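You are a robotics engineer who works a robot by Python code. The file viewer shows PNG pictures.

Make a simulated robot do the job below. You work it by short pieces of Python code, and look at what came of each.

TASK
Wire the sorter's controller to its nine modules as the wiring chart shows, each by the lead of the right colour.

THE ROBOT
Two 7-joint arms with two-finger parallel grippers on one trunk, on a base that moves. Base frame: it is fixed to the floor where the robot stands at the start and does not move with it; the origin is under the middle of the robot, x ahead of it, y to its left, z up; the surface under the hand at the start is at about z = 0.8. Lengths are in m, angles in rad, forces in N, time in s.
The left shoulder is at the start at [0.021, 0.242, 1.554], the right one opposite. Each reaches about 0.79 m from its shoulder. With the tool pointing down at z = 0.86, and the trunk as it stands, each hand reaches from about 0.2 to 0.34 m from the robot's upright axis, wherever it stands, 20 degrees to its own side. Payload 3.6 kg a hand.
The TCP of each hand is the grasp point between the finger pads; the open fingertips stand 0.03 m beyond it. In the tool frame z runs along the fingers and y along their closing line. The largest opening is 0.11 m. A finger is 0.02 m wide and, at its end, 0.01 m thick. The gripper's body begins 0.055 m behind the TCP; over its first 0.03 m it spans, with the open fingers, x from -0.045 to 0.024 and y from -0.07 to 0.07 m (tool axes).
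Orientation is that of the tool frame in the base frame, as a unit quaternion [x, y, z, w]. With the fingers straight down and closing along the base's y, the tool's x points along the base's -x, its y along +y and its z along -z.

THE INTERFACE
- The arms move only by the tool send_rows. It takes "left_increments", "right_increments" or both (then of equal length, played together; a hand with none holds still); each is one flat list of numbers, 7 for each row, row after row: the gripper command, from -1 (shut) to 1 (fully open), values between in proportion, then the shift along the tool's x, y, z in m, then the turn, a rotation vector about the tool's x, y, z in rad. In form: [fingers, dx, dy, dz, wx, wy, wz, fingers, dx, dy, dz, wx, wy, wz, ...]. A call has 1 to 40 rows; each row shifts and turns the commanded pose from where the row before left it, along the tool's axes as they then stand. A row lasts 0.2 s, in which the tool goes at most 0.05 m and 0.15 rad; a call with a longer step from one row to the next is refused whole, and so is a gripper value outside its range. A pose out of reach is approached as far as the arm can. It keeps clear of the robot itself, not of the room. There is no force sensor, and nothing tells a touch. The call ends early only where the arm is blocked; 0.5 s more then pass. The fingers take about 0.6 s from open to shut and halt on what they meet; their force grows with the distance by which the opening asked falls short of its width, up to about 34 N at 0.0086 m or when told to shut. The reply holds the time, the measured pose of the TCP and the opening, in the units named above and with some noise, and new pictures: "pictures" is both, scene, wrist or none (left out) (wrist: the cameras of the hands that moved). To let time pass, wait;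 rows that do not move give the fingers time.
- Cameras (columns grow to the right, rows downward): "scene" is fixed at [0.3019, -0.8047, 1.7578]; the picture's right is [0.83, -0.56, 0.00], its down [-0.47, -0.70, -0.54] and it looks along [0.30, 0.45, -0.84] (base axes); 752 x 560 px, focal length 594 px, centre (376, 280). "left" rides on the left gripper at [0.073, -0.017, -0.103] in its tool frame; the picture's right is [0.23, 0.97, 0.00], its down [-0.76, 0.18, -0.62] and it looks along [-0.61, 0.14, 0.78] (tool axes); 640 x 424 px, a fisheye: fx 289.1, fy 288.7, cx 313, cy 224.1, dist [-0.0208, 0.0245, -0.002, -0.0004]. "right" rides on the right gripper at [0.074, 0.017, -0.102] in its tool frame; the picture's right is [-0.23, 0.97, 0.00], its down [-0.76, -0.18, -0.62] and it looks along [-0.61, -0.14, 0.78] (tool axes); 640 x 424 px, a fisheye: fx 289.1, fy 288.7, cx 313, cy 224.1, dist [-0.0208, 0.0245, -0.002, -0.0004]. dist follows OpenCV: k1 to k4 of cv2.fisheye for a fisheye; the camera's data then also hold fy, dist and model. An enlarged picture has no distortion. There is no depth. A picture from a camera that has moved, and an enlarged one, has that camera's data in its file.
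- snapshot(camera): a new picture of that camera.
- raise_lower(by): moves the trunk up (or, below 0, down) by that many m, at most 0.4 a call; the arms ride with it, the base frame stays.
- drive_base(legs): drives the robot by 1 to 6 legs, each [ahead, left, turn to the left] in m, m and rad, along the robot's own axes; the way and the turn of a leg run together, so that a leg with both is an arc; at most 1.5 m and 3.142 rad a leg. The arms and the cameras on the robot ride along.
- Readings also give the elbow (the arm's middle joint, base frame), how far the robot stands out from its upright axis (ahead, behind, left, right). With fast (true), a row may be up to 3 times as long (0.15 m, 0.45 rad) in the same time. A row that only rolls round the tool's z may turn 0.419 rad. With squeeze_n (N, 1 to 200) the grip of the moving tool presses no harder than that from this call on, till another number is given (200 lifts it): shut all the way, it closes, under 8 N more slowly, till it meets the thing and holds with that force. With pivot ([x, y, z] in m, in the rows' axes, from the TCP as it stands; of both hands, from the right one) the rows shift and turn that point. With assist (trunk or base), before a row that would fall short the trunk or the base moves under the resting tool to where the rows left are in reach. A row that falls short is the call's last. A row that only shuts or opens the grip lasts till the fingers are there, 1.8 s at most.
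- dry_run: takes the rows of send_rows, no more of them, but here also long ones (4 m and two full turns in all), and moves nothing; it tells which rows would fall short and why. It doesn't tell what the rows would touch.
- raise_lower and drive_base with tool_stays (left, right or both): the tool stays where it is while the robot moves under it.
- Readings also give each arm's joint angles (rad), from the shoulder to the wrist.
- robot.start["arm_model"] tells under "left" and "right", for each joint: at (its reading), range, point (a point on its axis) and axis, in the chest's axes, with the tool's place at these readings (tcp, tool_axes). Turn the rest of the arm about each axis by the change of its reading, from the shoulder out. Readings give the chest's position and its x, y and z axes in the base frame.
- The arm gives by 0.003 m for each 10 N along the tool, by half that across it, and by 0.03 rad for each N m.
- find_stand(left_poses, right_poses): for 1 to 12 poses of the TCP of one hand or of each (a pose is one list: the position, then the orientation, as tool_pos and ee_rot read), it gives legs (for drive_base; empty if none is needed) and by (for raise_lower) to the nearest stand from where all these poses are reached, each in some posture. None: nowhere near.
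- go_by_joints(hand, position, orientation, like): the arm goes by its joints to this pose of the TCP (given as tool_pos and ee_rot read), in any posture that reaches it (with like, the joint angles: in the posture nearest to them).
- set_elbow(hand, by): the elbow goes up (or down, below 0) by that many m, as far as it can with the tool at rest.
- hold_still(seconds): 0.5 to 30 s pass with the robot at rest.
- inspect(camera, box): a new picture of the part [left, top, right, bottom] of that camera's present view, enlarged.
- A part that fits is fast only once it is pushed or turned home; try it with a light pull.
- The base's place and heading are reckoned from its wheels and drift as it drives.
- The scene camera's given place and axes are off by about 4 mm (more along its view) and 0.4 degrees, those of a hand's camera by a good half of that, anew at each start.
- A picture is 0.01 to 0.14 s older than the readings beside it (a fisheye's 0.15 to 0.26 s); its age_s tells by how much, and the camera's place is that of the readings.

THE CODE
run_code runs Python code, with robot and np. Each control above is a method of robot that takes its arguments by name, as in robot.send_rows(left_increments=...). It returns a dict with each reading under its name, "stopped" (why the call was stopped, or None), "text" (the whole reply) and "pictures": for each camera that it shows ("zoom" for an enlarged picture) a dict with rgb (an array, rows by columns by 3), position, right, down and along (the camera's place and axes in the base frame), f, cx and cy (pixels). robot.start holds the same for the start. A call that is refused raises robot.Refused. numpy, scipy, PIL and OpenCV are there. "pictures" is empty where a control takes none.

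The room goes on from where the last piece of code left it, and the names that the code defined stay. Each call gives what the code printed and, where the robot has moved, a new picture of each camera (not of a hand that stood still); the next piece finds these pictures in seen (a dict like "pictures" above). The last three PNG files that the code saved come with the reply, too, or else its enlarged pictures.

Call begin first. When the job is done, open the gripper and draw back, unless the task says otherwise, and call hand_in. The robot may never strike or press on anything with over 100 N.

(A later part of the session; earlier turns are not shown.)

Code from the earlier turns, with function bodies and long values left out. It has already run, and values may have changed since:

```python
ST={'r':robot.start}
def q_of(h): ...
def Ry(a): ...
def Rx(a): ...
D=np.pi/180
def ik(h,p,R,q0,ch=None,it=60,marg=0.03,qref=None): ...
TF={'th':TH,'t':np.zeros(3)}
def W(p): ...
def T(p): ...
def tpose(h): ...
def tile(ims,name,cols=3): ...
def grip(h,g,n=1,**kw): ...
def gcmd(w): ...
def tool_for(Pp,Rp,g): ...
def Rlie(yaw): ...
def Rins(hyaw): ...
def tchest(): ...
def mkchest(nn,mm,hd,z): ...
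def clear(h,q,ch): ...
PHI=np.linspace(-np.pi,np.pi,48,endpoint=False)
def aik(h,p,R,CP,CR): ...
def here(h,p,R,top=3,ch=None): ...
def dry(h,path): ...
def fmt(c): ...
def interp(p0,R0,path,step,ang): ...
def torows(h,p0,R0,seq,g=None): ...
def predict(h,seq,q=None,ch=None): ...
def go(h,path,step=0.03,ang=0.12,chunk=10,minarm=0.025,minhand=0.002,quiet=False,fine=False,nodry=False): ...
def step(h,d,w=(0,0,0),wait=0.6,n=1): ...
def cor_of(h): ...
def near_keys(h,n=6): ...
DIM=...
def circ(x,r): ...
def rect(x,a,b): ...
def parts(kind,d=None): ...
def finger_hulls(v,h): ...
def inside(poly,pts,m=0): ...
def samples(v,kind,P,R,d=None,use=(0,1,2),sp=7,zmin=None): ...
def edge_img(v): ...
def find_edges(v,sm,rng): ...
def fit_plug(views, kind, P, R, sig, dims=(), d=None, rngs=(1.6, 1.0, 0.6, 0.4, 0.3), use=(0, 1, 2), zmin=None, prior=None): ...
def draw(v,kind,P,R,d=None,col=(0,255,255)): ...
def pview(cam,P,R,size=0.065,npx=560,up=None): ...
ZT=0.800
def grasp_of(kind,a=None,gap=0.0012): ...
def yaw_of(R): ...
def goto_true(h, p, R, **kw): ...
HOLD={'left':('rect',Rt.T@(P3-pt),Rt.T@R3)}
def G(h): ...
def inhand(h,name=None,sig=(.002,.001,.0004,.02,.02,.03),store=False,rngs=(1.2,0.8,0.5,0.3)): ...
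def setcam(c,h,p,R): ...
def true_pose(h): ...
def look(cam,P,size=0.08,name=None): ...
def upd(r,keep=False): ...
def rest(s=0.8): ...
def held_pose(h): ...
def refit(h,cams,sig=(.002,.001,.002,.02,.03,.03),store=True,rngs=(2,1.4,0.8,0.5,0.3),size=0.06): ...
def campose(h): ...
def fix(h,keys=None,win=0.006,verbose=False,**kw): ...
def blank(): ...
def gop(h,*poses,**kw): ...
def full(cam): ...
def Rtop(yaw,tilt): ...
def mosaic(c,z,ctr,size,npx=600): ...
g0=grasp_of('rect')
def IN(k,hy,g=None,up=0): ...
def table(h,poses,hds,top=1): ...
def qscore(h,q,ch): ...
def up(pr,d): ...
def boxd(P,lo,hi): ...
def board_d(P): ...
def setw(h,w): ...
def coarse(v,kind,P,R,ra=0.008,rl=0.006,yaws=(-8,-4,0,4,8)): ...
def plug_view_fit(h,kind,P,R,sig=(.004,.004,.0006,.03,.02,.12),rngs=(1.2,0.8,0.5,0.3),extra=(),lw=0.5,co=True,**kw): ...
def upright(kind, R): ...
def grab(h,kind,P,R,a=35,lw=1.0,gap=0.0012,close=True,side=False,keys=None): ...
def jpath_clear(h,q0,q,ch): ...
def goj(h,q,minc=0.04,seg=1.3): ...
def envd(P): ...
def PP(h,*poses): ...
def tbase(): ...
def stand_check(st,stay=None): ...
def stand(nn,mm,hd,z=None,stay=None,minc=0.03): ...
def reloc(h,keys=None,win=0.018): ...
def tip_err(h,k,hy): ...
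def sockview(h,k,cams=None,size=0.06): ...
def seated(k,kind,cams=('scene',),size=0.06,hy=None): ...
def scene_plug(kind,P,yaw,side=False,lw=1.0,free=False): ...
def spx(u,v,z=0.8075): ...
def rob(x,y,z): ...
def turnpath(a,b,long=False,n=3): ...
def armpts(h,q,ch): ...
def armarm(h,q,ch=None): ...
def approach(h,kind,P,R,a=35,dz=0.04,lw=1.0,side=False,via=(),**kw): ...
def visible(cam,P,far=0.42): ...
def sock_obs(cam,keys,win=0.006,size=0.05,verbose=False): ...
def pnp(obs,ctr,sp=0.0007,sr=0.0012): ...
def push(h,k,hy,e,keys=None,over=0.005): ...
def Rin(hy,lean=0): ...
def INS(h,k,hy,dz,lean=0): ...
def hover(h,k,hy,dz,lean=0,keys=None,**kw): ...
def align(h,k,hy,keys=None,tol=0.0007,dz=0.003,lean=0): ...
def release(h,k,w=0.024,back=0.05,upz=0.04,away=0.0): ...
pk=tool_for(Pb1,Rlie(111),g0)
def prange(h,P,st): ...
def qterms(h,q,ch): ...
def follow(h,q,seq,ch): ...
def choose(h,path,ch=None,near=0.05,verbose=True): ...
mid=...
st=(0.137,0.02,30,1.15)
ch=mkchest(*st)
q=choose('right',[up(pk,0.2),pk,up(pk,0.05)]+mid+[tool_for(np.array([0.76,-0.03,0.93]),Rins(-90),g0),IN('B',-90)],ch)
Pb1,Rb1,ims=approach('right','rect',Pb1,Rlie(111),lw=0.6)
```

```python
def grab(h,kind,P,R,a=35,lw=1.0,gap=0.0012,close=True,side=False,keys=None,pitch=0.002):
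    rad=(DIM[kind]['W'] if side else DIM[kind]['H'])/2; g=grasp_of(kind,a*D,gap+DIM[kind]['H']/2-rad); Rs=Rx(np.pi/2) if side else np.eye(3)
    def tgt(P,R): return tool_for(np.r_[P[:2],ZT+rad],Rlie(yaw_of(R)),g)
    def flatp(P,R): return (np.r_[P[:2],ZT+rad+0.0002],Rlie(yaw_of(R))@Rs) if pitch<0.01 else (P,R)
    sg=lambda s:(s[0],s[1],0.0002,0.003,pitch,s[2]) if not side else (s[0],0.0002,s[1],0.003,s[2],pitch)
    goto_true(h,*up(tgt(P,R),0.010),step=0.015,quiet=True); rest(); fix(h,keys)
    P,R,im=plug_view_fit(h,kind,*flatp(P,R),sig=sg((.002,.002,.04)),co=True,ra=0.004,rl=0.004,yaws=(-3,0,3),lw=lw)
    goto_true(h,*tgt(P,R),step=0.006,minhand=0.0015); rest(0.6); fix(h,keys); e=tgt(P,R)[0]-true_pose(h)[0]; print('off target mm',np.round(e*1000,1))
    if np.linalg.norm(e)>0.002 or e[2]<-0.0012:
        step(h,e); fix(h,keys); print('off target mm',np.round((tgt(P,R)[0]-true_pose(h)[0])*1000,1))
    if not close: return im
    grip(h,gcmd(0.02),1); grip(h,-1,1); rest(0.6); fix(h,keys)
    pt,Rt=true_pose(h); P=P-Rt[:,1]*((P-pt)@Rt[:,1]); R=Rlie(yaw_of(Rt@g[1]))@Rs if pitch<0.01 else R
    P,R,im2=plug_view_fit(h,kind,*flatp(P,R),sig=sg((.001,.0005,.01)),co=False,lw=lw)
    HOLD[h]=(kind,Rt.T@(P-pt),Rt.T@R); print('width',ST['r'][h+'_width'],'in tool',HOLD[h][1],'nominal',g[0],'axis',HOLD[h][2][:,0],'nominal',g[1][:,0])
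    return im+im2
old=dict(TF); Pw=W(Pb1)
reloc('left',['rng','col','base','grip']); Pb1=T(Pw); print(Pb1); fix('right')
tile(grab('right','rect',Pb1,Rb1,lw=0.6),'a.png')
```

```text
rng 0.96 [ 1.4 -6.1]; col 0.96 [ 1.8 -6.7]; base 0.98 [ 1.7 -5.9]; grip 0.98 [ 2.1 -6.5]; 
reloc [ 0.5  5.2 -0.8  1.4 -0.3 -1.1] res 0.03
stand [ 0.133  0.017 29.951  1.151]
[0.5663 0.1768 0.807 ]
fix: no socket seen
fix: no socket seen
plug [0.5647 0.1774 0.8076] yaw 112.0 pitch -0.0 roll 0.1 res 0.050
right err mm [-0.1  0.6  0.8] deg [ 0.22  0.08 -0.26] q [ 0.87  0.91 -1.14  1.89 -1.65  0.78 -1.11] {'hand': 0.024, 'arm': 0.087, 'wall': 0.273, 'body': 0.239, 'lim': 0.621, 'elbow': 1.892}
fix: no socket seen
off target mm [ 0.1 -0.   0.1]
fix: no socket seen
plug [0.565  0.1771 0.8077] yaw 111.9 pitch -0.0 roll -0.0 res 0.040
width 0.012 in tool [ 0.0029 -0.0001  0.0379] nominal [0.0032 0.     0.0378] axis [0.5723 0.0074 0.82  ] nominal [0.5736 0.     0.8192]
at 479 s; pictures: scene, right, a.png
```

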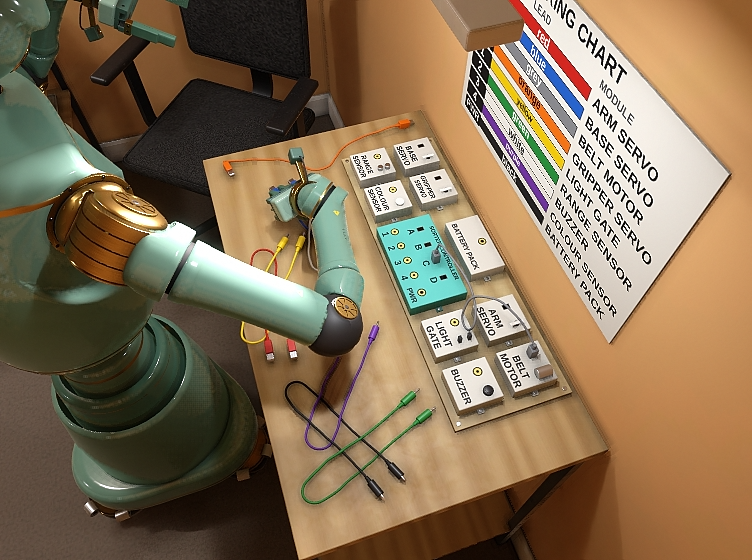

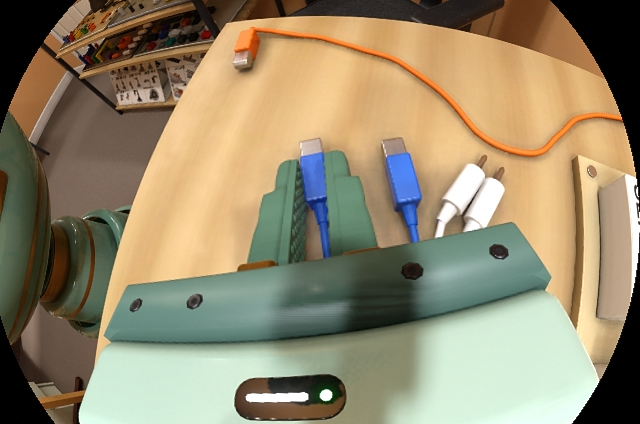

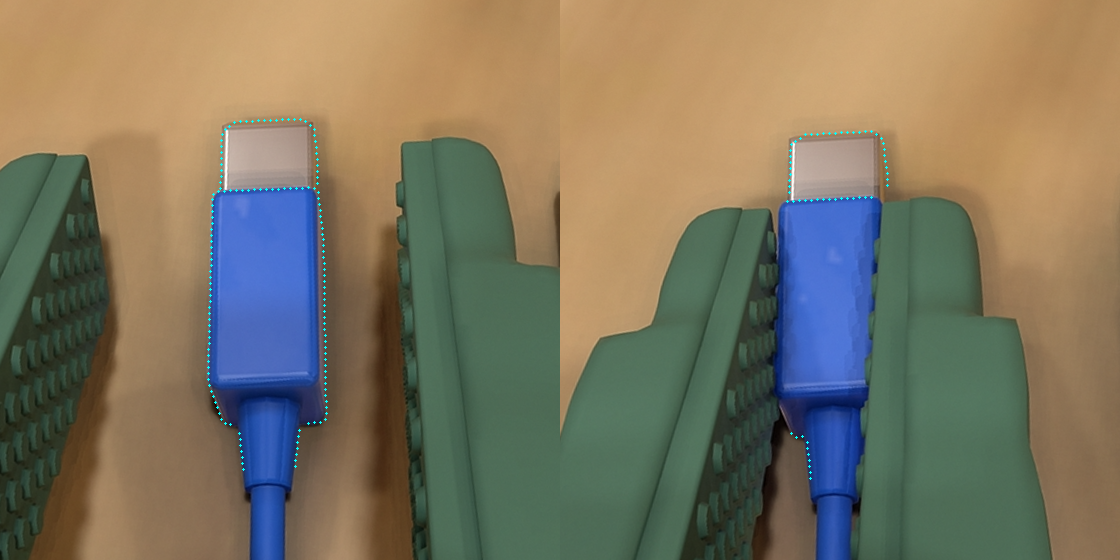

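```python
import inspect as _ins
print(HOLD)
print(DIM)
r=robot.snapshot(camera='scene')
from PIL import Image
Image.fromarray(r['pictures']['scene']['rgb']).resize((1504,1120)).save('s.png')
```

```text
{'right': ('rect', array([ 0.0029, -0.0001,  0.0379]), array([[ 0.5723,  0.0039,  0.82  ],
       [ 0.0074, -1.    , -0.0004],
       [ 0.82  ,  0.0063, -0.5723]]))}
{'rect': {'L': 0.0256, 'W': 0.013, 'H': 0.015, 'l': 0.0128, 'w': 0.0119, 'h': 0.0078, 'c': 0.0016, 'sl': 0.01, 'r1': 0.0039, 'r2': 0.0028}, 'round': {'L': 0.025, 'W': 0.013, 'H': 0.013, 'l': 0.012, 'w': 0.0035, 'h': 0.0035, 'c': 0.001, 'sl': 0.01, 'r1': 0.0037, 'r2': 0.0027}}
at 479 s; pictures: s.png
```

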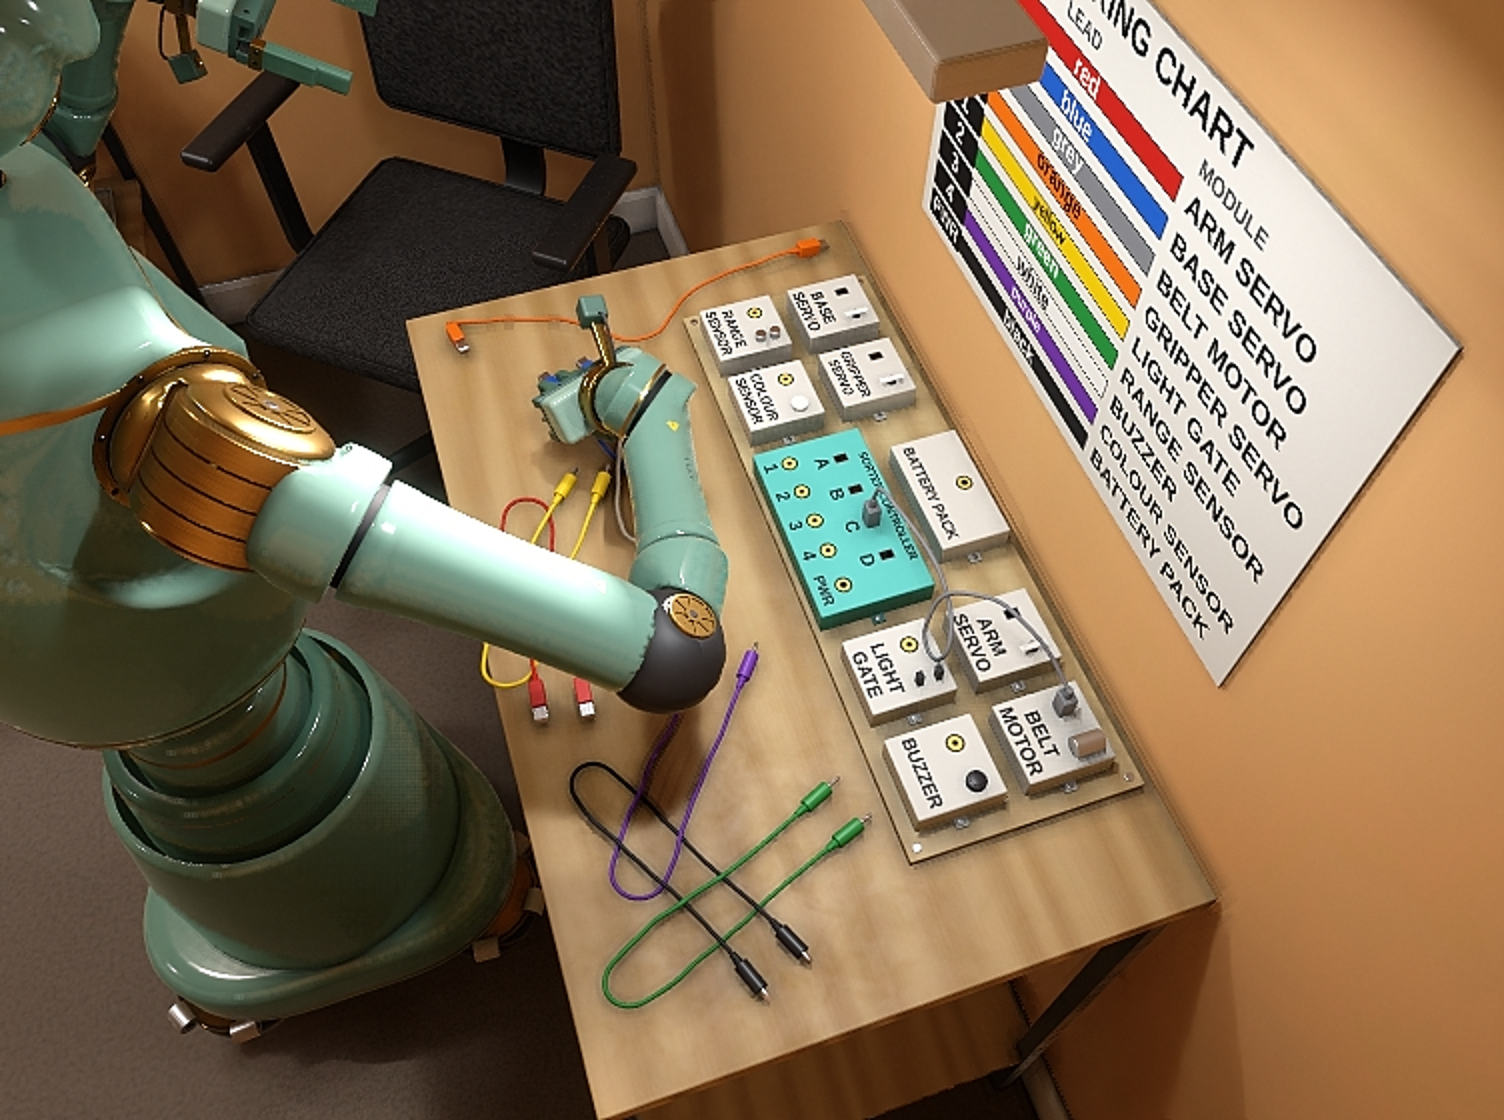

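```python
P,R=held_pose('right'); print(P, yaw_of(R) if True else '')
gop('right',(P+np.array([0,0,0.04]),R))
rest()
gop('right',(np.array([0.62,0.22,0.95]),Rlie(100)))
rest()
a=robot.snapshot(camera='left')['pictures']['left']['rgb']
b=robot.snapshot(camera='right')['pictures']['right']['rgb']
Image.fromarray(np.hstack([a,b])).save('w.png')
print(held_pose('right'))
```

```text
[0.565  0.1771 0.8077] 111.93203659307297
right err mm [-0.9 -1.3 -0.6] deg [-0.26 -0.31 -0.53] q [ 0.93  0.95 -1.13  1.98 -1.69  0.83 -1.  ] {'hand': 0.064, 'arm': 0.121, 'wall': 0.274, 'body': 0.239, 'lim': 0.53, 'elbow': 1.983}
right err mm [-1.3 -0.1  1.2] deg [0.21 0.22 0.35] q [ 1.17  0.88 -1.05  1.98 -1.86  0.96 -0.59] {'hand': 0.151, 'arm': 0.175, 'wall': 0.253, 'body': 0.246, 'lim': 0.529, 'elbow': 1.984}
(array([0.6184, 0.2198, 0.9512]), array([[-0.1796, -0.9837,  0.0038],
       [ 0.9837, -0.1796, -0.0037],
       [ 0.0043,  0.0031,  1.    ]]))
at 483 s; pictures: scene, right, w.png
```

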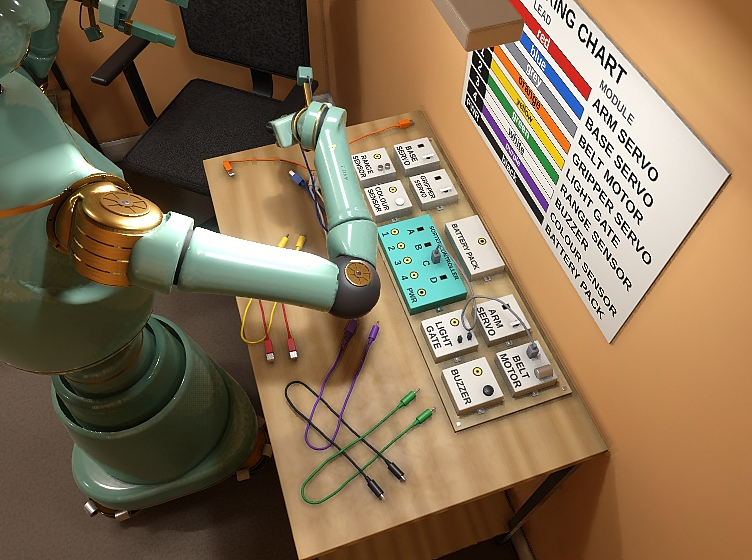

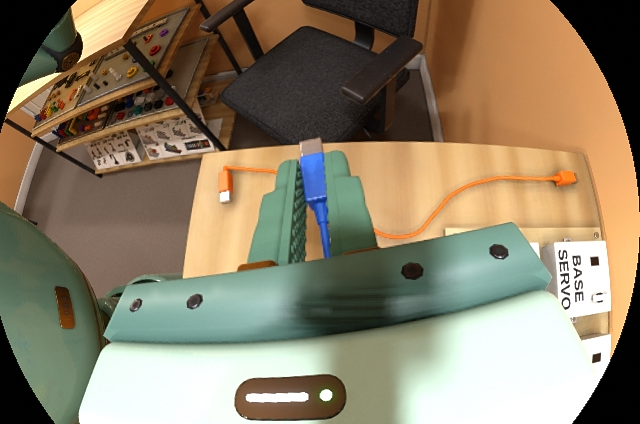

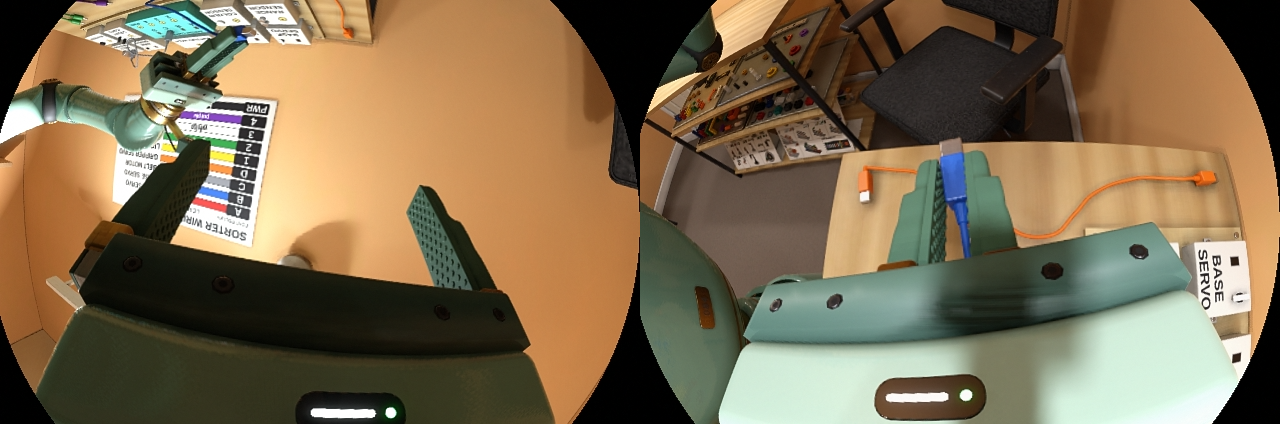

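```python
r=robot.inspect(camera='scene',box=[250,110,400,260]); 
Image.fromarray(r['pictures']['zoom']['rgb']).save('a.png'); print(r['pictures']['zoom']['rgb'].shape)
```

```text
(560, 752, 3)
at 483 s; pictures: a.png
```

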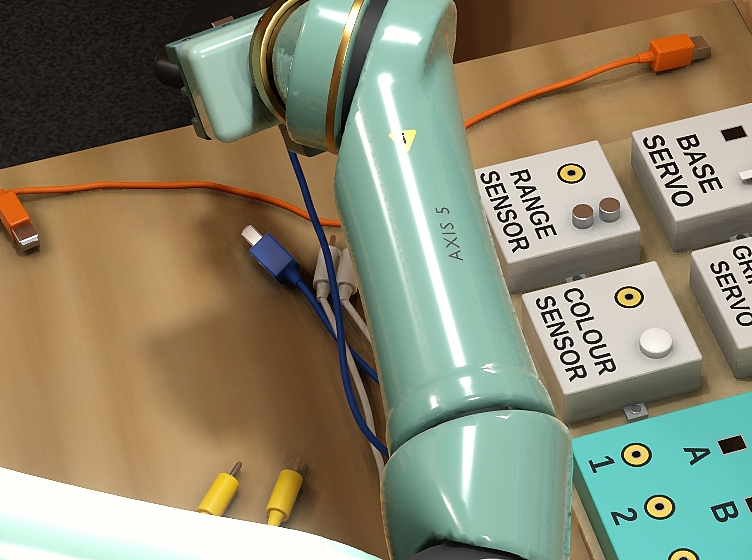

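```python
gop('right',(np.array([0.71,0.17,1.05]),Rlie(95)))
rest()
r=robot.inspect(camera='scene',box=[230,90,430,290]); 
Image.fromarray(r['pictures']['zoom']['rgb']).save('a.png')
```

```text
right err mm [-0.1  0.4 -1.1] deg [-0.36  0.19 -0.1 ] q [ 1.36  0.98 -0.94  1.8  -1.66  1.2  -0.79] {'hand': 0.083, 'arm': 0.134, 'wall': 0.179, 'body': 0.257, 'lim': 0.715, 'elbow': 1.798}
at 485 s; pictures: scene, right, a.png
```

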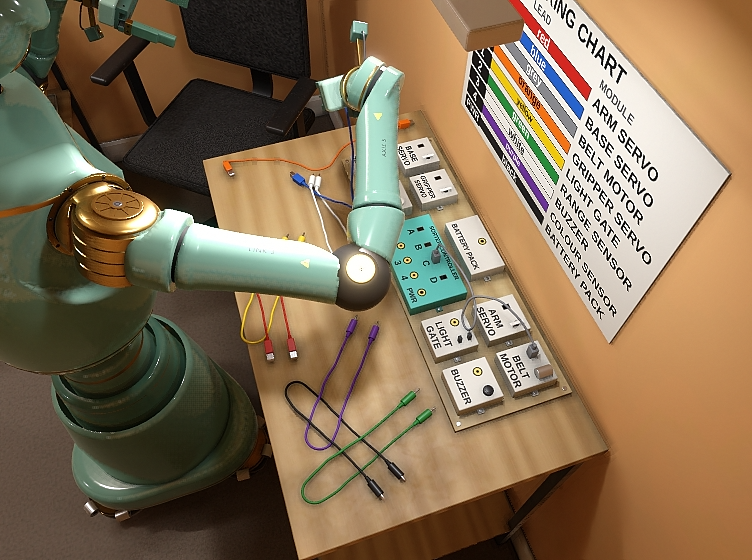

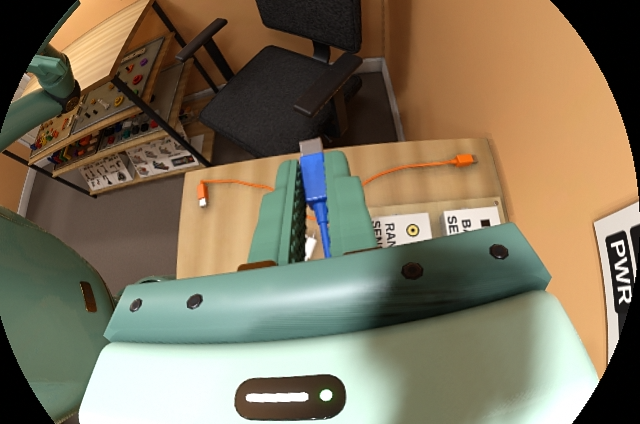

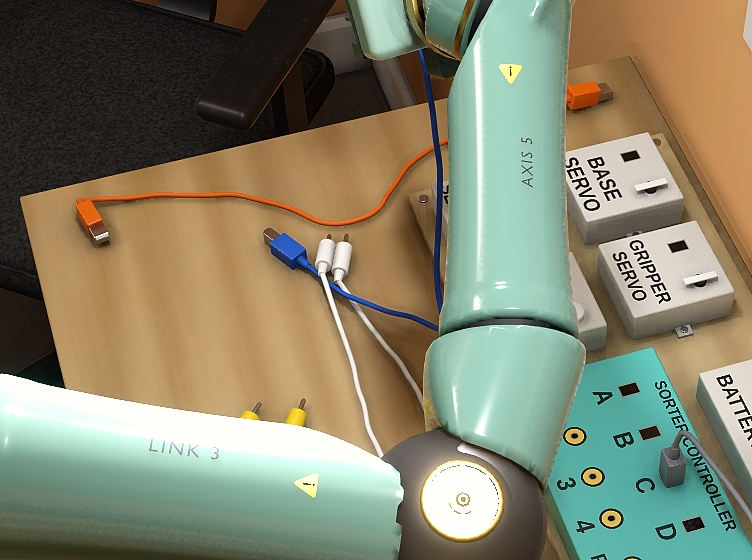

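```python
pth=PP('right',(np.array([0.72,0.07,1.04]),Rlie(95)),(np.array([0.76,-0.03,0.93]),Rins(-90)))
print(dry('right',pth))
print(predict('right',interp(*tpose('right'),pth,.04,.15)))
```

```text
every row is in reach
(True, array([ 1.9181,  0.6401, -1.9343,  1.3976, -2.545 ,  2.4709, -1.3049]), {'hand': 0.084, 'arm': 0.083, 'wall': 0.146, 'body': 0.229, 'lim': 0.317, 'elbow': 1.398})
at 485 s; pictures: scene
```

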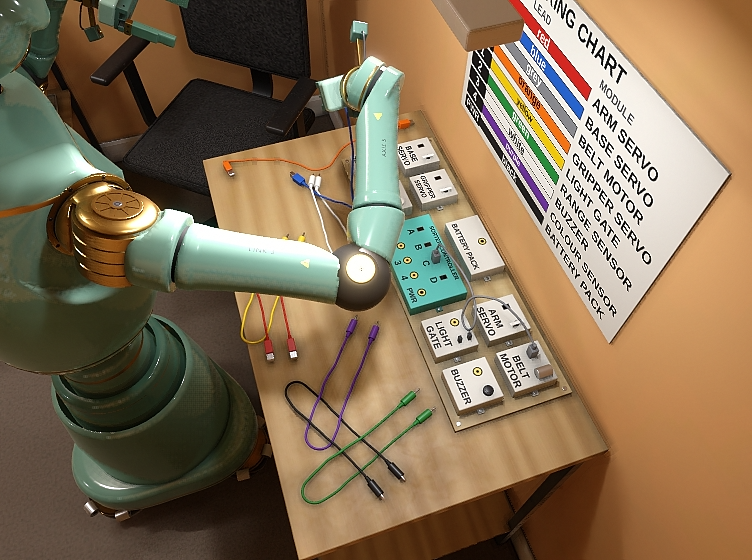

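```python
go('right',pth)
rest()
r=robot.inspect(camera='scene',box=[250,110,480,340]); 
Image.fromarray(r['pictures']['zoom']['rgb']).save('a.png')
a=robot.snapshot(camera='left')['pictures']['left']['rgb']; Image.fromarray(a).save('w.png')
```

```text
right err mm [ 1.4 -0.4  2.6] deg [ 0.06 -0.04 -0.51] q [ 1.97  0.63 -2.01  1.39 -2.43  2.39 -1.25] {'hand': 0.102, 'arm': 0.102, 'wall': 0.145, 'body': 0.228, 'lim': 0.429, 'elbow': 1.393}
at 490 s; pictures: scene, right, a.png, w.png
```

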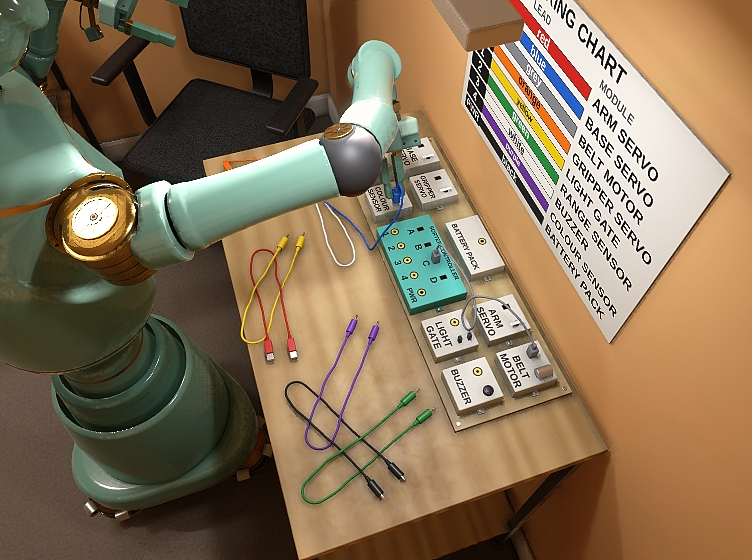

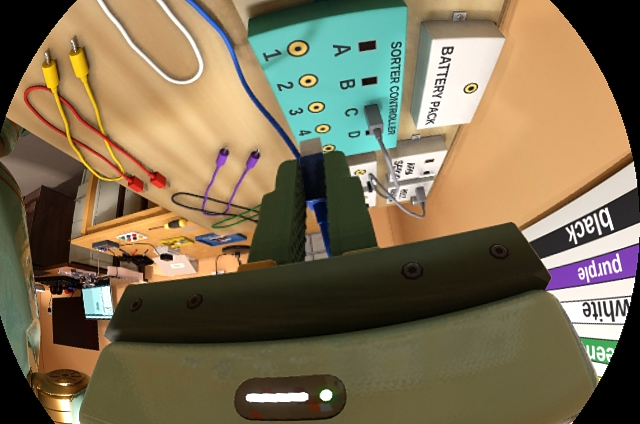

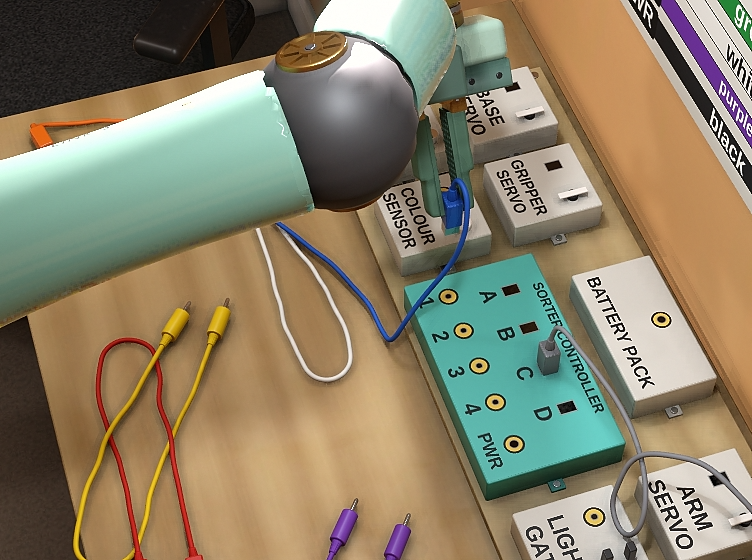

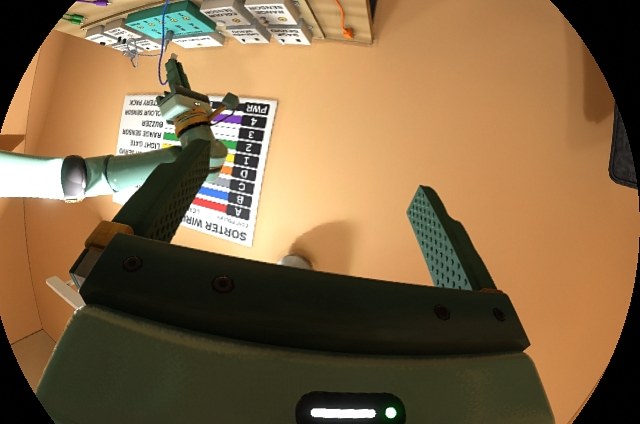

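```python
print(HOLD['right'])
o=refit('right',['right','left','scene'],sig=(0.002,0.001,0.002,0.02,0.01,0.03),store=False)
print(type(o), len(o) if hasattr(o,'__len__') else '')
print(o if not isinstance(o,(list,tuple)) else [type(x) for x in o])
```

```text
('rect', array([ 0.0029, -0.0001,  0.0379]), array([[ 0.5723,  0.0039,  0.82  ],
       [ 0.0074, -1.    , -0.0004],
       [ 0.82  ,  0.0063, -0.5723]]))
refit: shift mm [ 0.71 -1.63 -1.14] turn deg [0.2 0.7 0.6] res 0.022 in tool [0.0023 0.0015 0.0391]
<class 'list'> 3
[<class 'numpy.ndarray'>, <class 'numpy.ndarray'>, <class 'numpy.ndarray'>]
at 490 s; pictures: 1570_zoom.png, 1571_zoom.png, 1572_zoom.png
```

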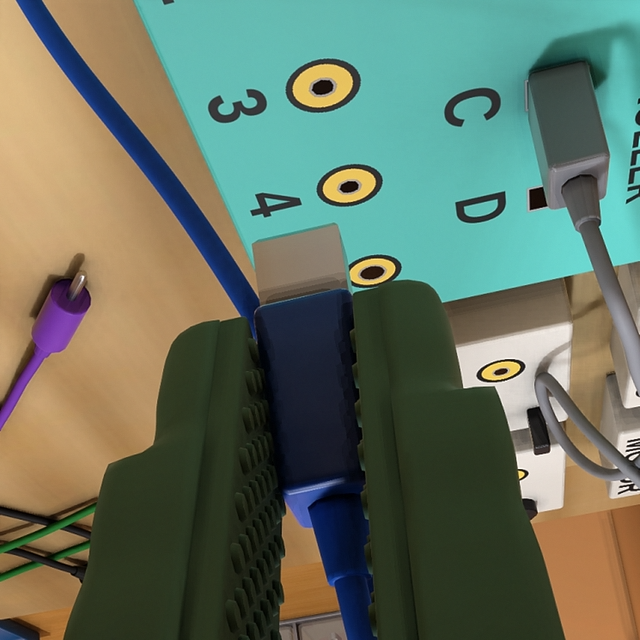

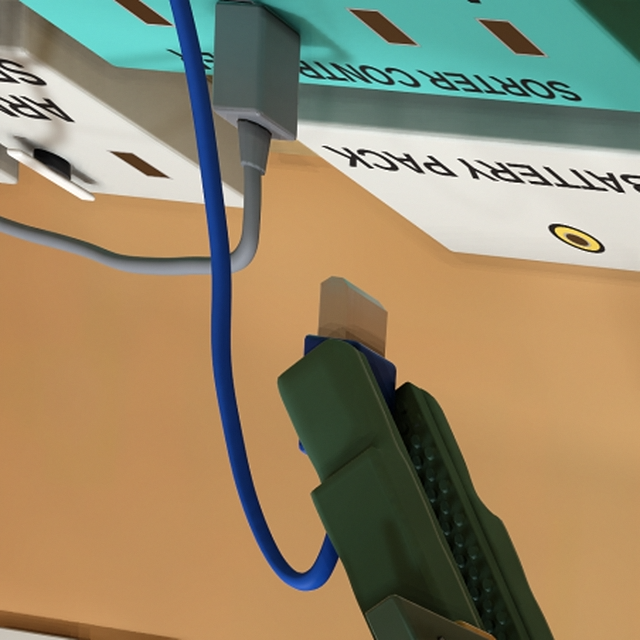

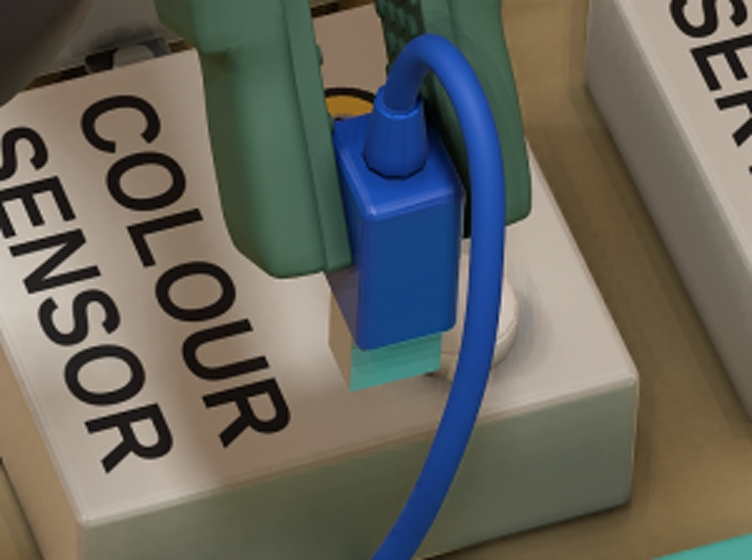

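```python
o2=refit('right',['right'],sig=(0.002,0.001,0.002,0.02,0.01,0.03),store=False)
tile(o+o2,'a.png',cols=2)
print(fix('right',['1','2','3','A','B','batt'],verbose=True))
```

```text
refit: shift mm [ 0.55  0.74 -0.8 ] turn deg [-0.4  0.2  1. ] res 0.04 in tool [ 0.0025 -0.0008  0.0388]
1 0.91 [-2.3 -0.1]; 2 0.98 [-2.3 -0.1]; 3 0.98 [-2.3 -0.1]; A 0.99 [-2.3 -0. ]; B 0.99 [-2.3  0.1]; batt 0.96 [-2.5  0.3]; 
fix right ['1', '2', '3', 'A', 'B', 'batt'] [ 2.   0.1 -0.1 -0.3 -1.9 -0.1] res 0.04
[ 0.002   0.0001 -0.0001 -0.0003 -0.0019 -0.0001]
at 490 s; pictures: a.png
```

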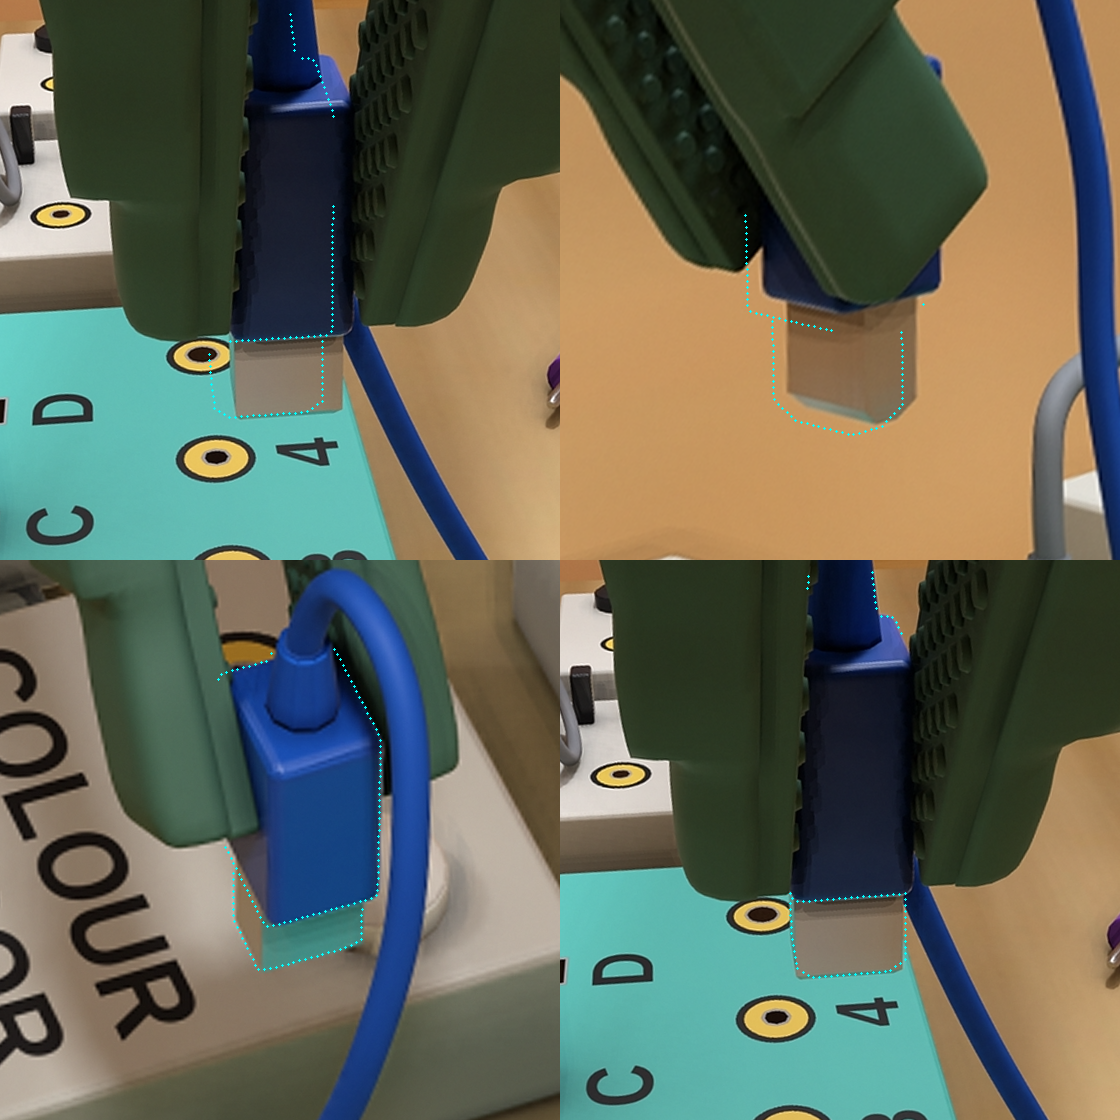

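```python
print(fix('left',['rng','col','base','grip','A','B','batt'],verbose=True))
o=refit('right',['right','left','scene'],sig=(0.002,0.001,0.002,0.02,0.01,0.03),store=False)
o2=refit('right',['right','scene'],sig=(0.002,0.001,0.002,0.02,0.01,0.03),store=False)
tile(o+o2,'a.png',cols=3)
```

```text
rng 0.94 [ 1.8 -1.3]; col 0.92 [ 2.1 -2. ]; base 0.98 [ 1.8 -1.3]; grip 0.97 [ 2.5 -1.9]; A 0.99 [ 2.4 -2.9]; B 0.99 [ 2.3 -3.2]; batt 0.9 [ 3.4 -3.7]; 
fix left ['rng', 'col', 'base', 'grip', 'A', 'B', 'batt'] [ 0.2 -0.4 -0.7  1.8 -0.1  0.6] res 0.12
[ 0.0002 -0.0004 -0.0007  0.0018 -0.0001  0.0006]
refit: shift mm [0.03 0.52 0.03] turn deg [-0.2  0.5  0.5] res 0.037 in tool [ 0.0029 -0.0006  0.0379]
refit: shift mm [0.02 0.56 0.01] turn deg [-0.1  0.5  0.6] res 0.042 in tool [ 0.0029 -0.0006  0.0379]
at 490 s; pictures: a.png
```

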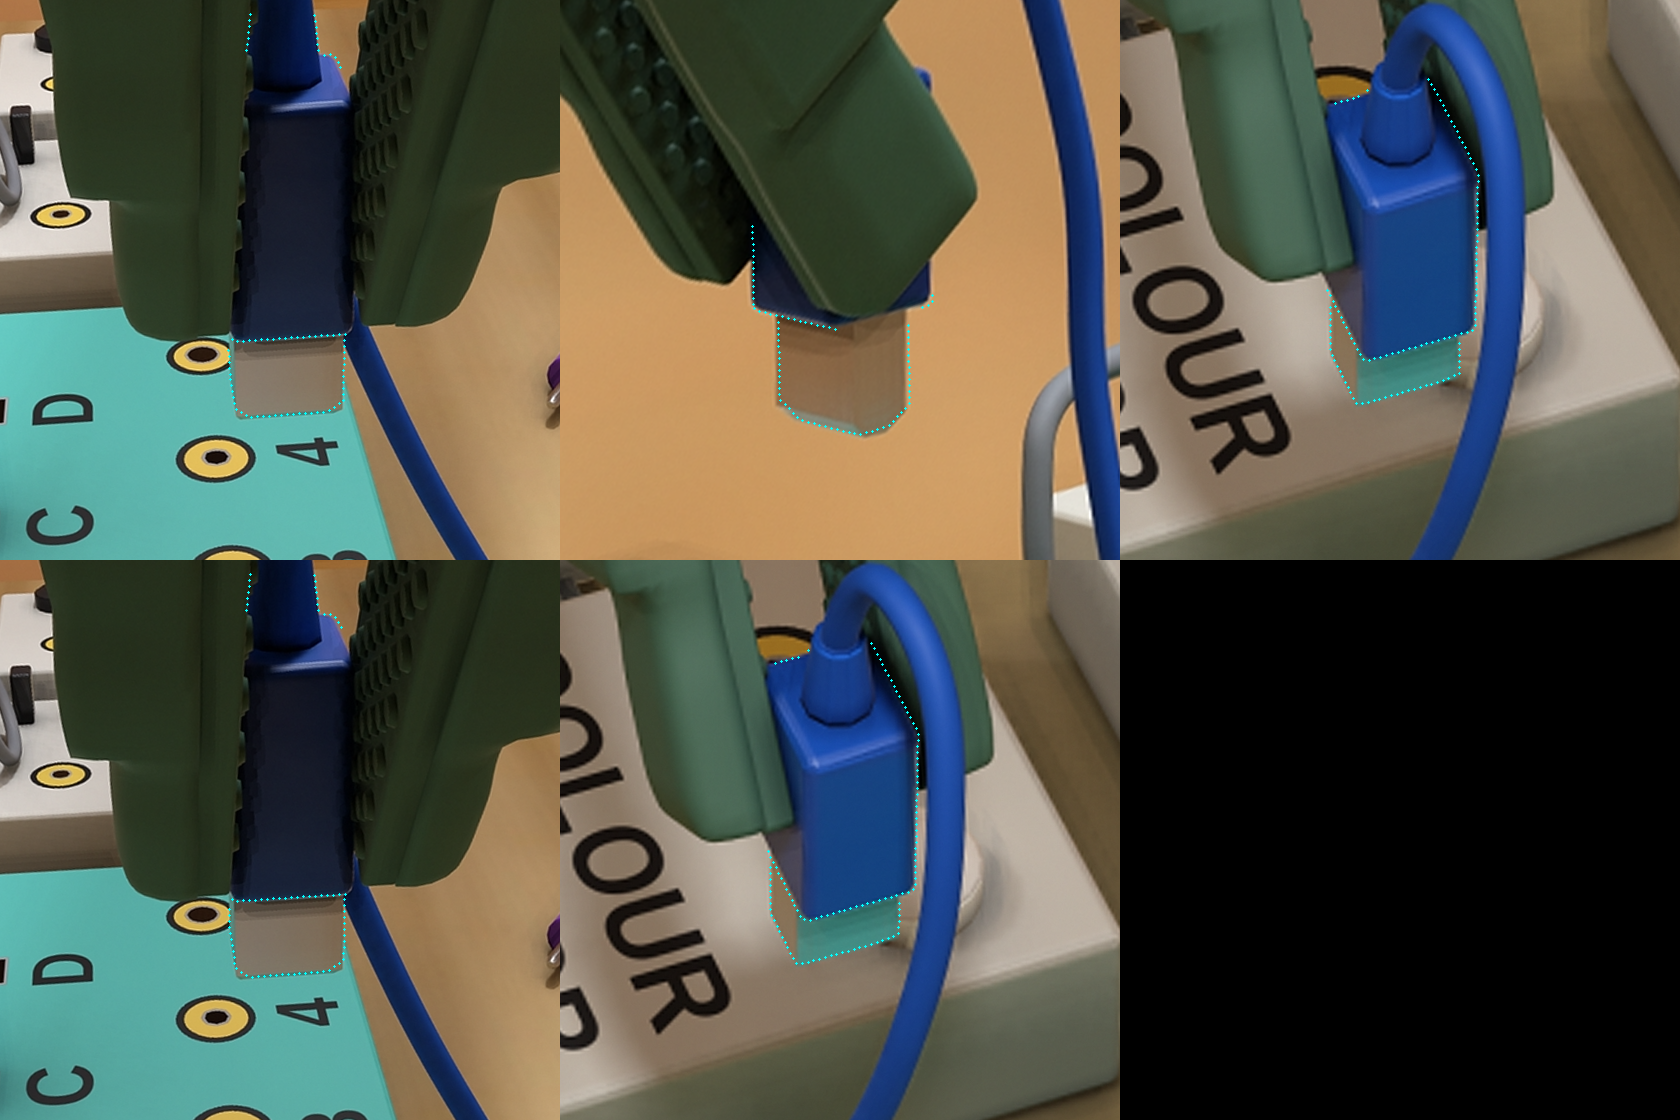

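```python
o=refit('right',['right','left','scene'],sig=(0.002,0.001,0.002,0.02,0.01,0.03),store=True)
KB=['1','2','3','A','batt']
hover('right','B',-90,0.035,keys=KB)
hover('right','B',-90,0.012,keys=KB)
ims=sockview('right','B',['right','left','scene'])
tile(ims,'a.png',cols=3)
```

```text
refit: shift mm [0.03 0.52 0.04] turn deg [-0.1  0.4  0.6] res 0.039 in tool [ 0.0029 -0.0006  0.0379]
fix right ['1', '2', '3', 'batt'] [ 1.4  0.5 -0.5 -0.  -0.5 -0.3] res 0.01
tip off socket mm [ 2.05  0.93 33.05] tilt/turn deg [-0.5 -0.   0.2]
fix right ['1', '2', '3', 'batt'] [ 1.4 -1.1  0.6 -0.3  0.5  0.7] res 0.03
tip off socket mm [-0.4  -0.74 12.18] tilt/turn deg [ 0.3 -0.2 -0.3]
at 494 s; pictures: scene, right, a.png
```

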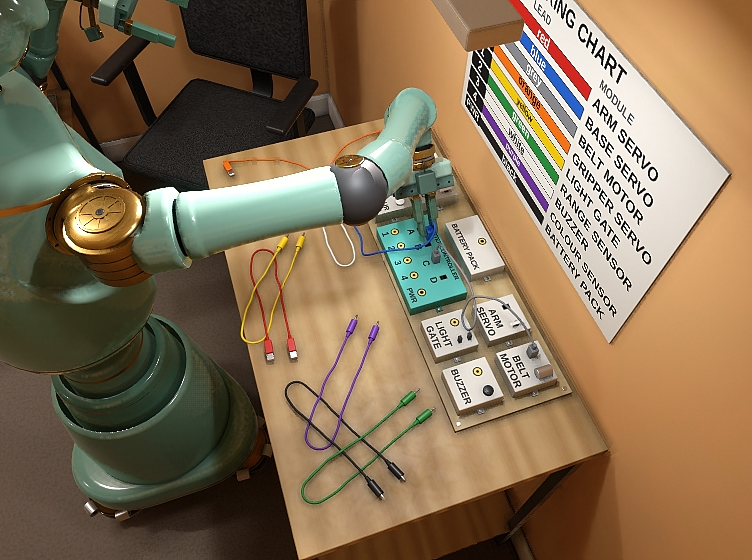

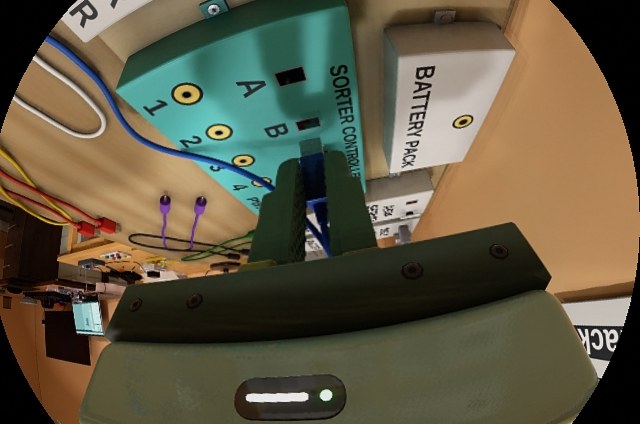

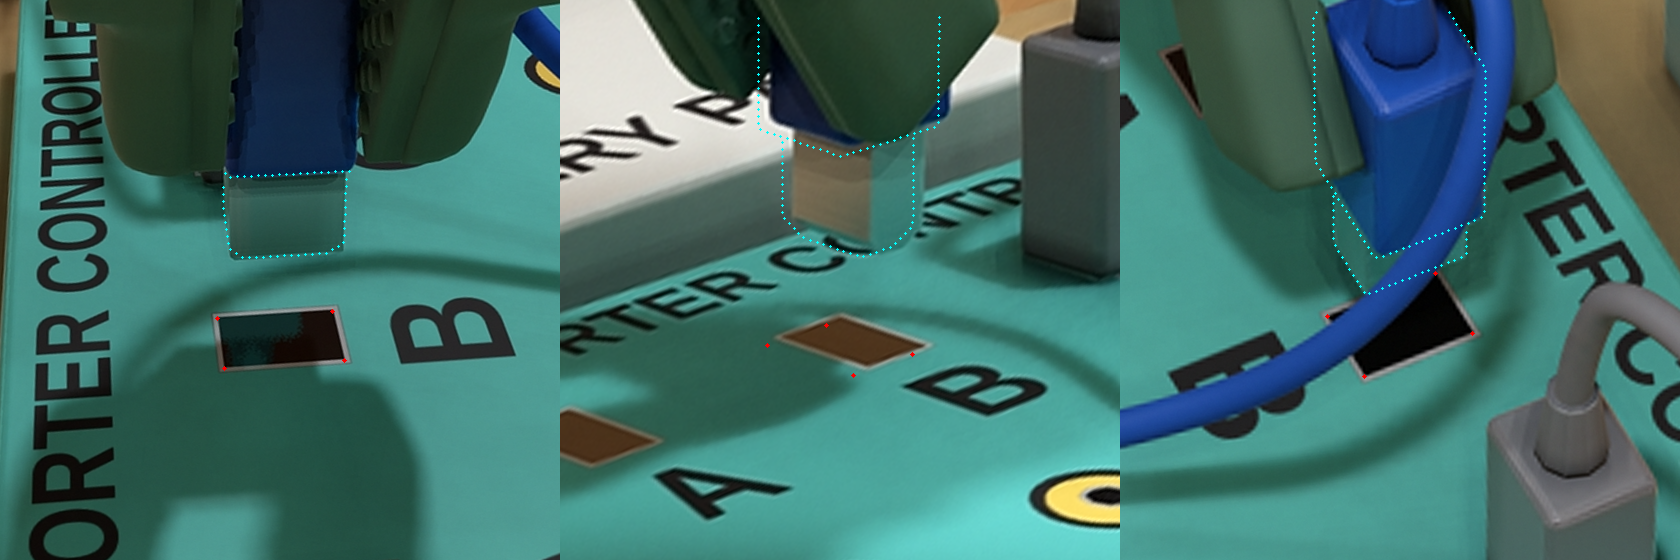

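```python
KB=['1','2','A','batt']
e=align('right','B',-90,KB)
push('right','B',-90,e,KB)
ims=sockview('right','B',['right','left','scene'])
tile(ims,'a.png',cols=3)
```

```text
fix right ['1', '2', 'batt'] [ 1.6  0.6  0.1 -0.  -0.7  0. ] res 0.01
tip off socket mm [ 0.19 -0.53  3.1 ] tilt/turn deg [-0.2  0.1  0.2]
fix right ['1', '2', 'batt'] [ 2.  -0.9  0.4 -0.3 -0.8 -0.4] res 0.01
  asked -4.5 tip off socket mm [-0.39 -0.46 -2.56] tilt/turn deg [-0.4 -0.1  0.3]
fix right ['1', '2', 'batt'] [ 1.7 -0.3  0.3 -0.2 -1.  -0.3] res 0.02
  asked -12.8 tip off socket mm [-0.35 -0.45 -8.26] tilt/turn deg [-0.3 -0.1  0.2]
fix right ['1', '2', 'batt'] [ 1.9  0.3  0.1 -0.2 -1.1 -0.3] res 0.01
  asked -17.8 tip off socket mm [ -0.29  -0.4  -12.78] tilt/turn deg [-0.4 -0.1  0.2]
fix right ['1', '2', 'batt'] [ 0.8 -0.5 -1.2 -0.3 -0.1 -0.4] res 0.02
  asked -10.8 tip off socket mm [ -0.37  -0.46 -12.74] tilt/turn deg [0.3 0.1 0.4]
  after light pull: moved 0.04 mm
at 501 s; pictures: scene, right, a.png
```

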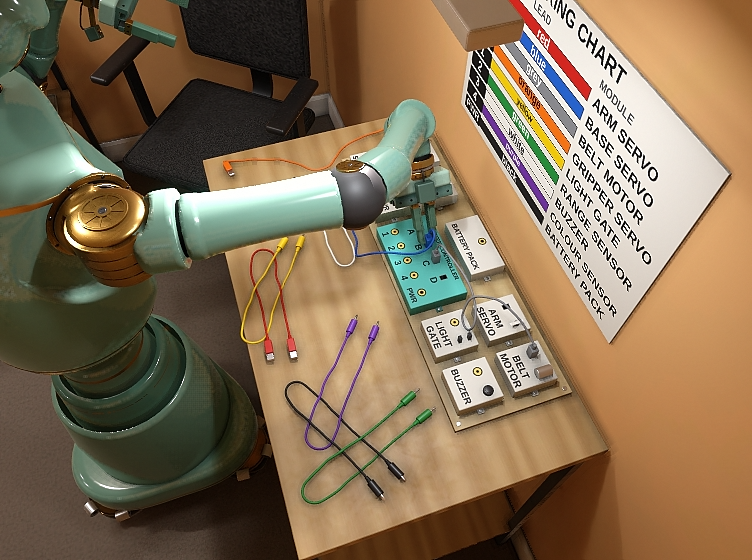

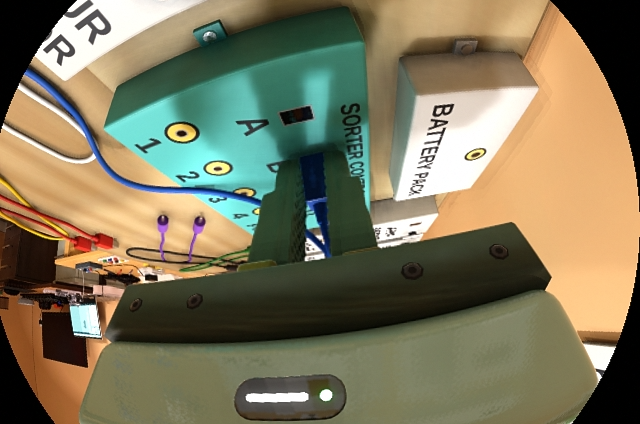

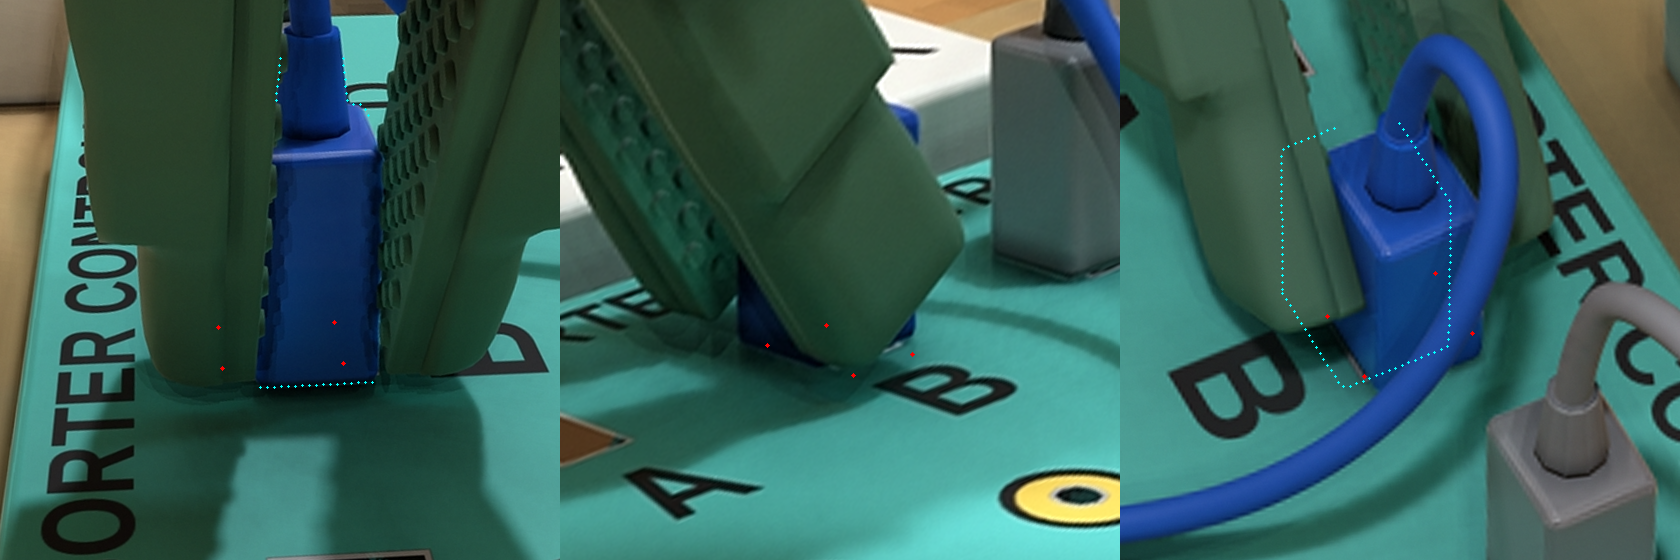

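```python
print(fix('right',KB,verbose=True))
print(tip_err('right','B',-90))
print(q_of('right'))
```

```text
1 0.88 [-1.7 -0.7]; 2 0.94 [-1.7 -1.2]; A 0.83 [-1.1 -0.8]; batt 0.87 [ 0.7 -2.1]; 
fix right ['1', '2', 'batt'] [ 0.8 -0.6 -1.2  0.1  0.8  0.3] res 0.02
[ 0.0008 -0.0006 -0.0012  0.0001  0.0008  0.0003]
tip off socket mm [ -0.4   -0.52 -12.74] tilt/turn deg [0.3 0.1 0.3]
[-0.0004 -0.0005 -0.0127]
[ 1.738  0.66  -1.981  1.169 -2.433  2.098 -1.239]
at 501 s; pictures: 1662_zoom.png, 1663_zoom.png, 1664_zoom.png
```

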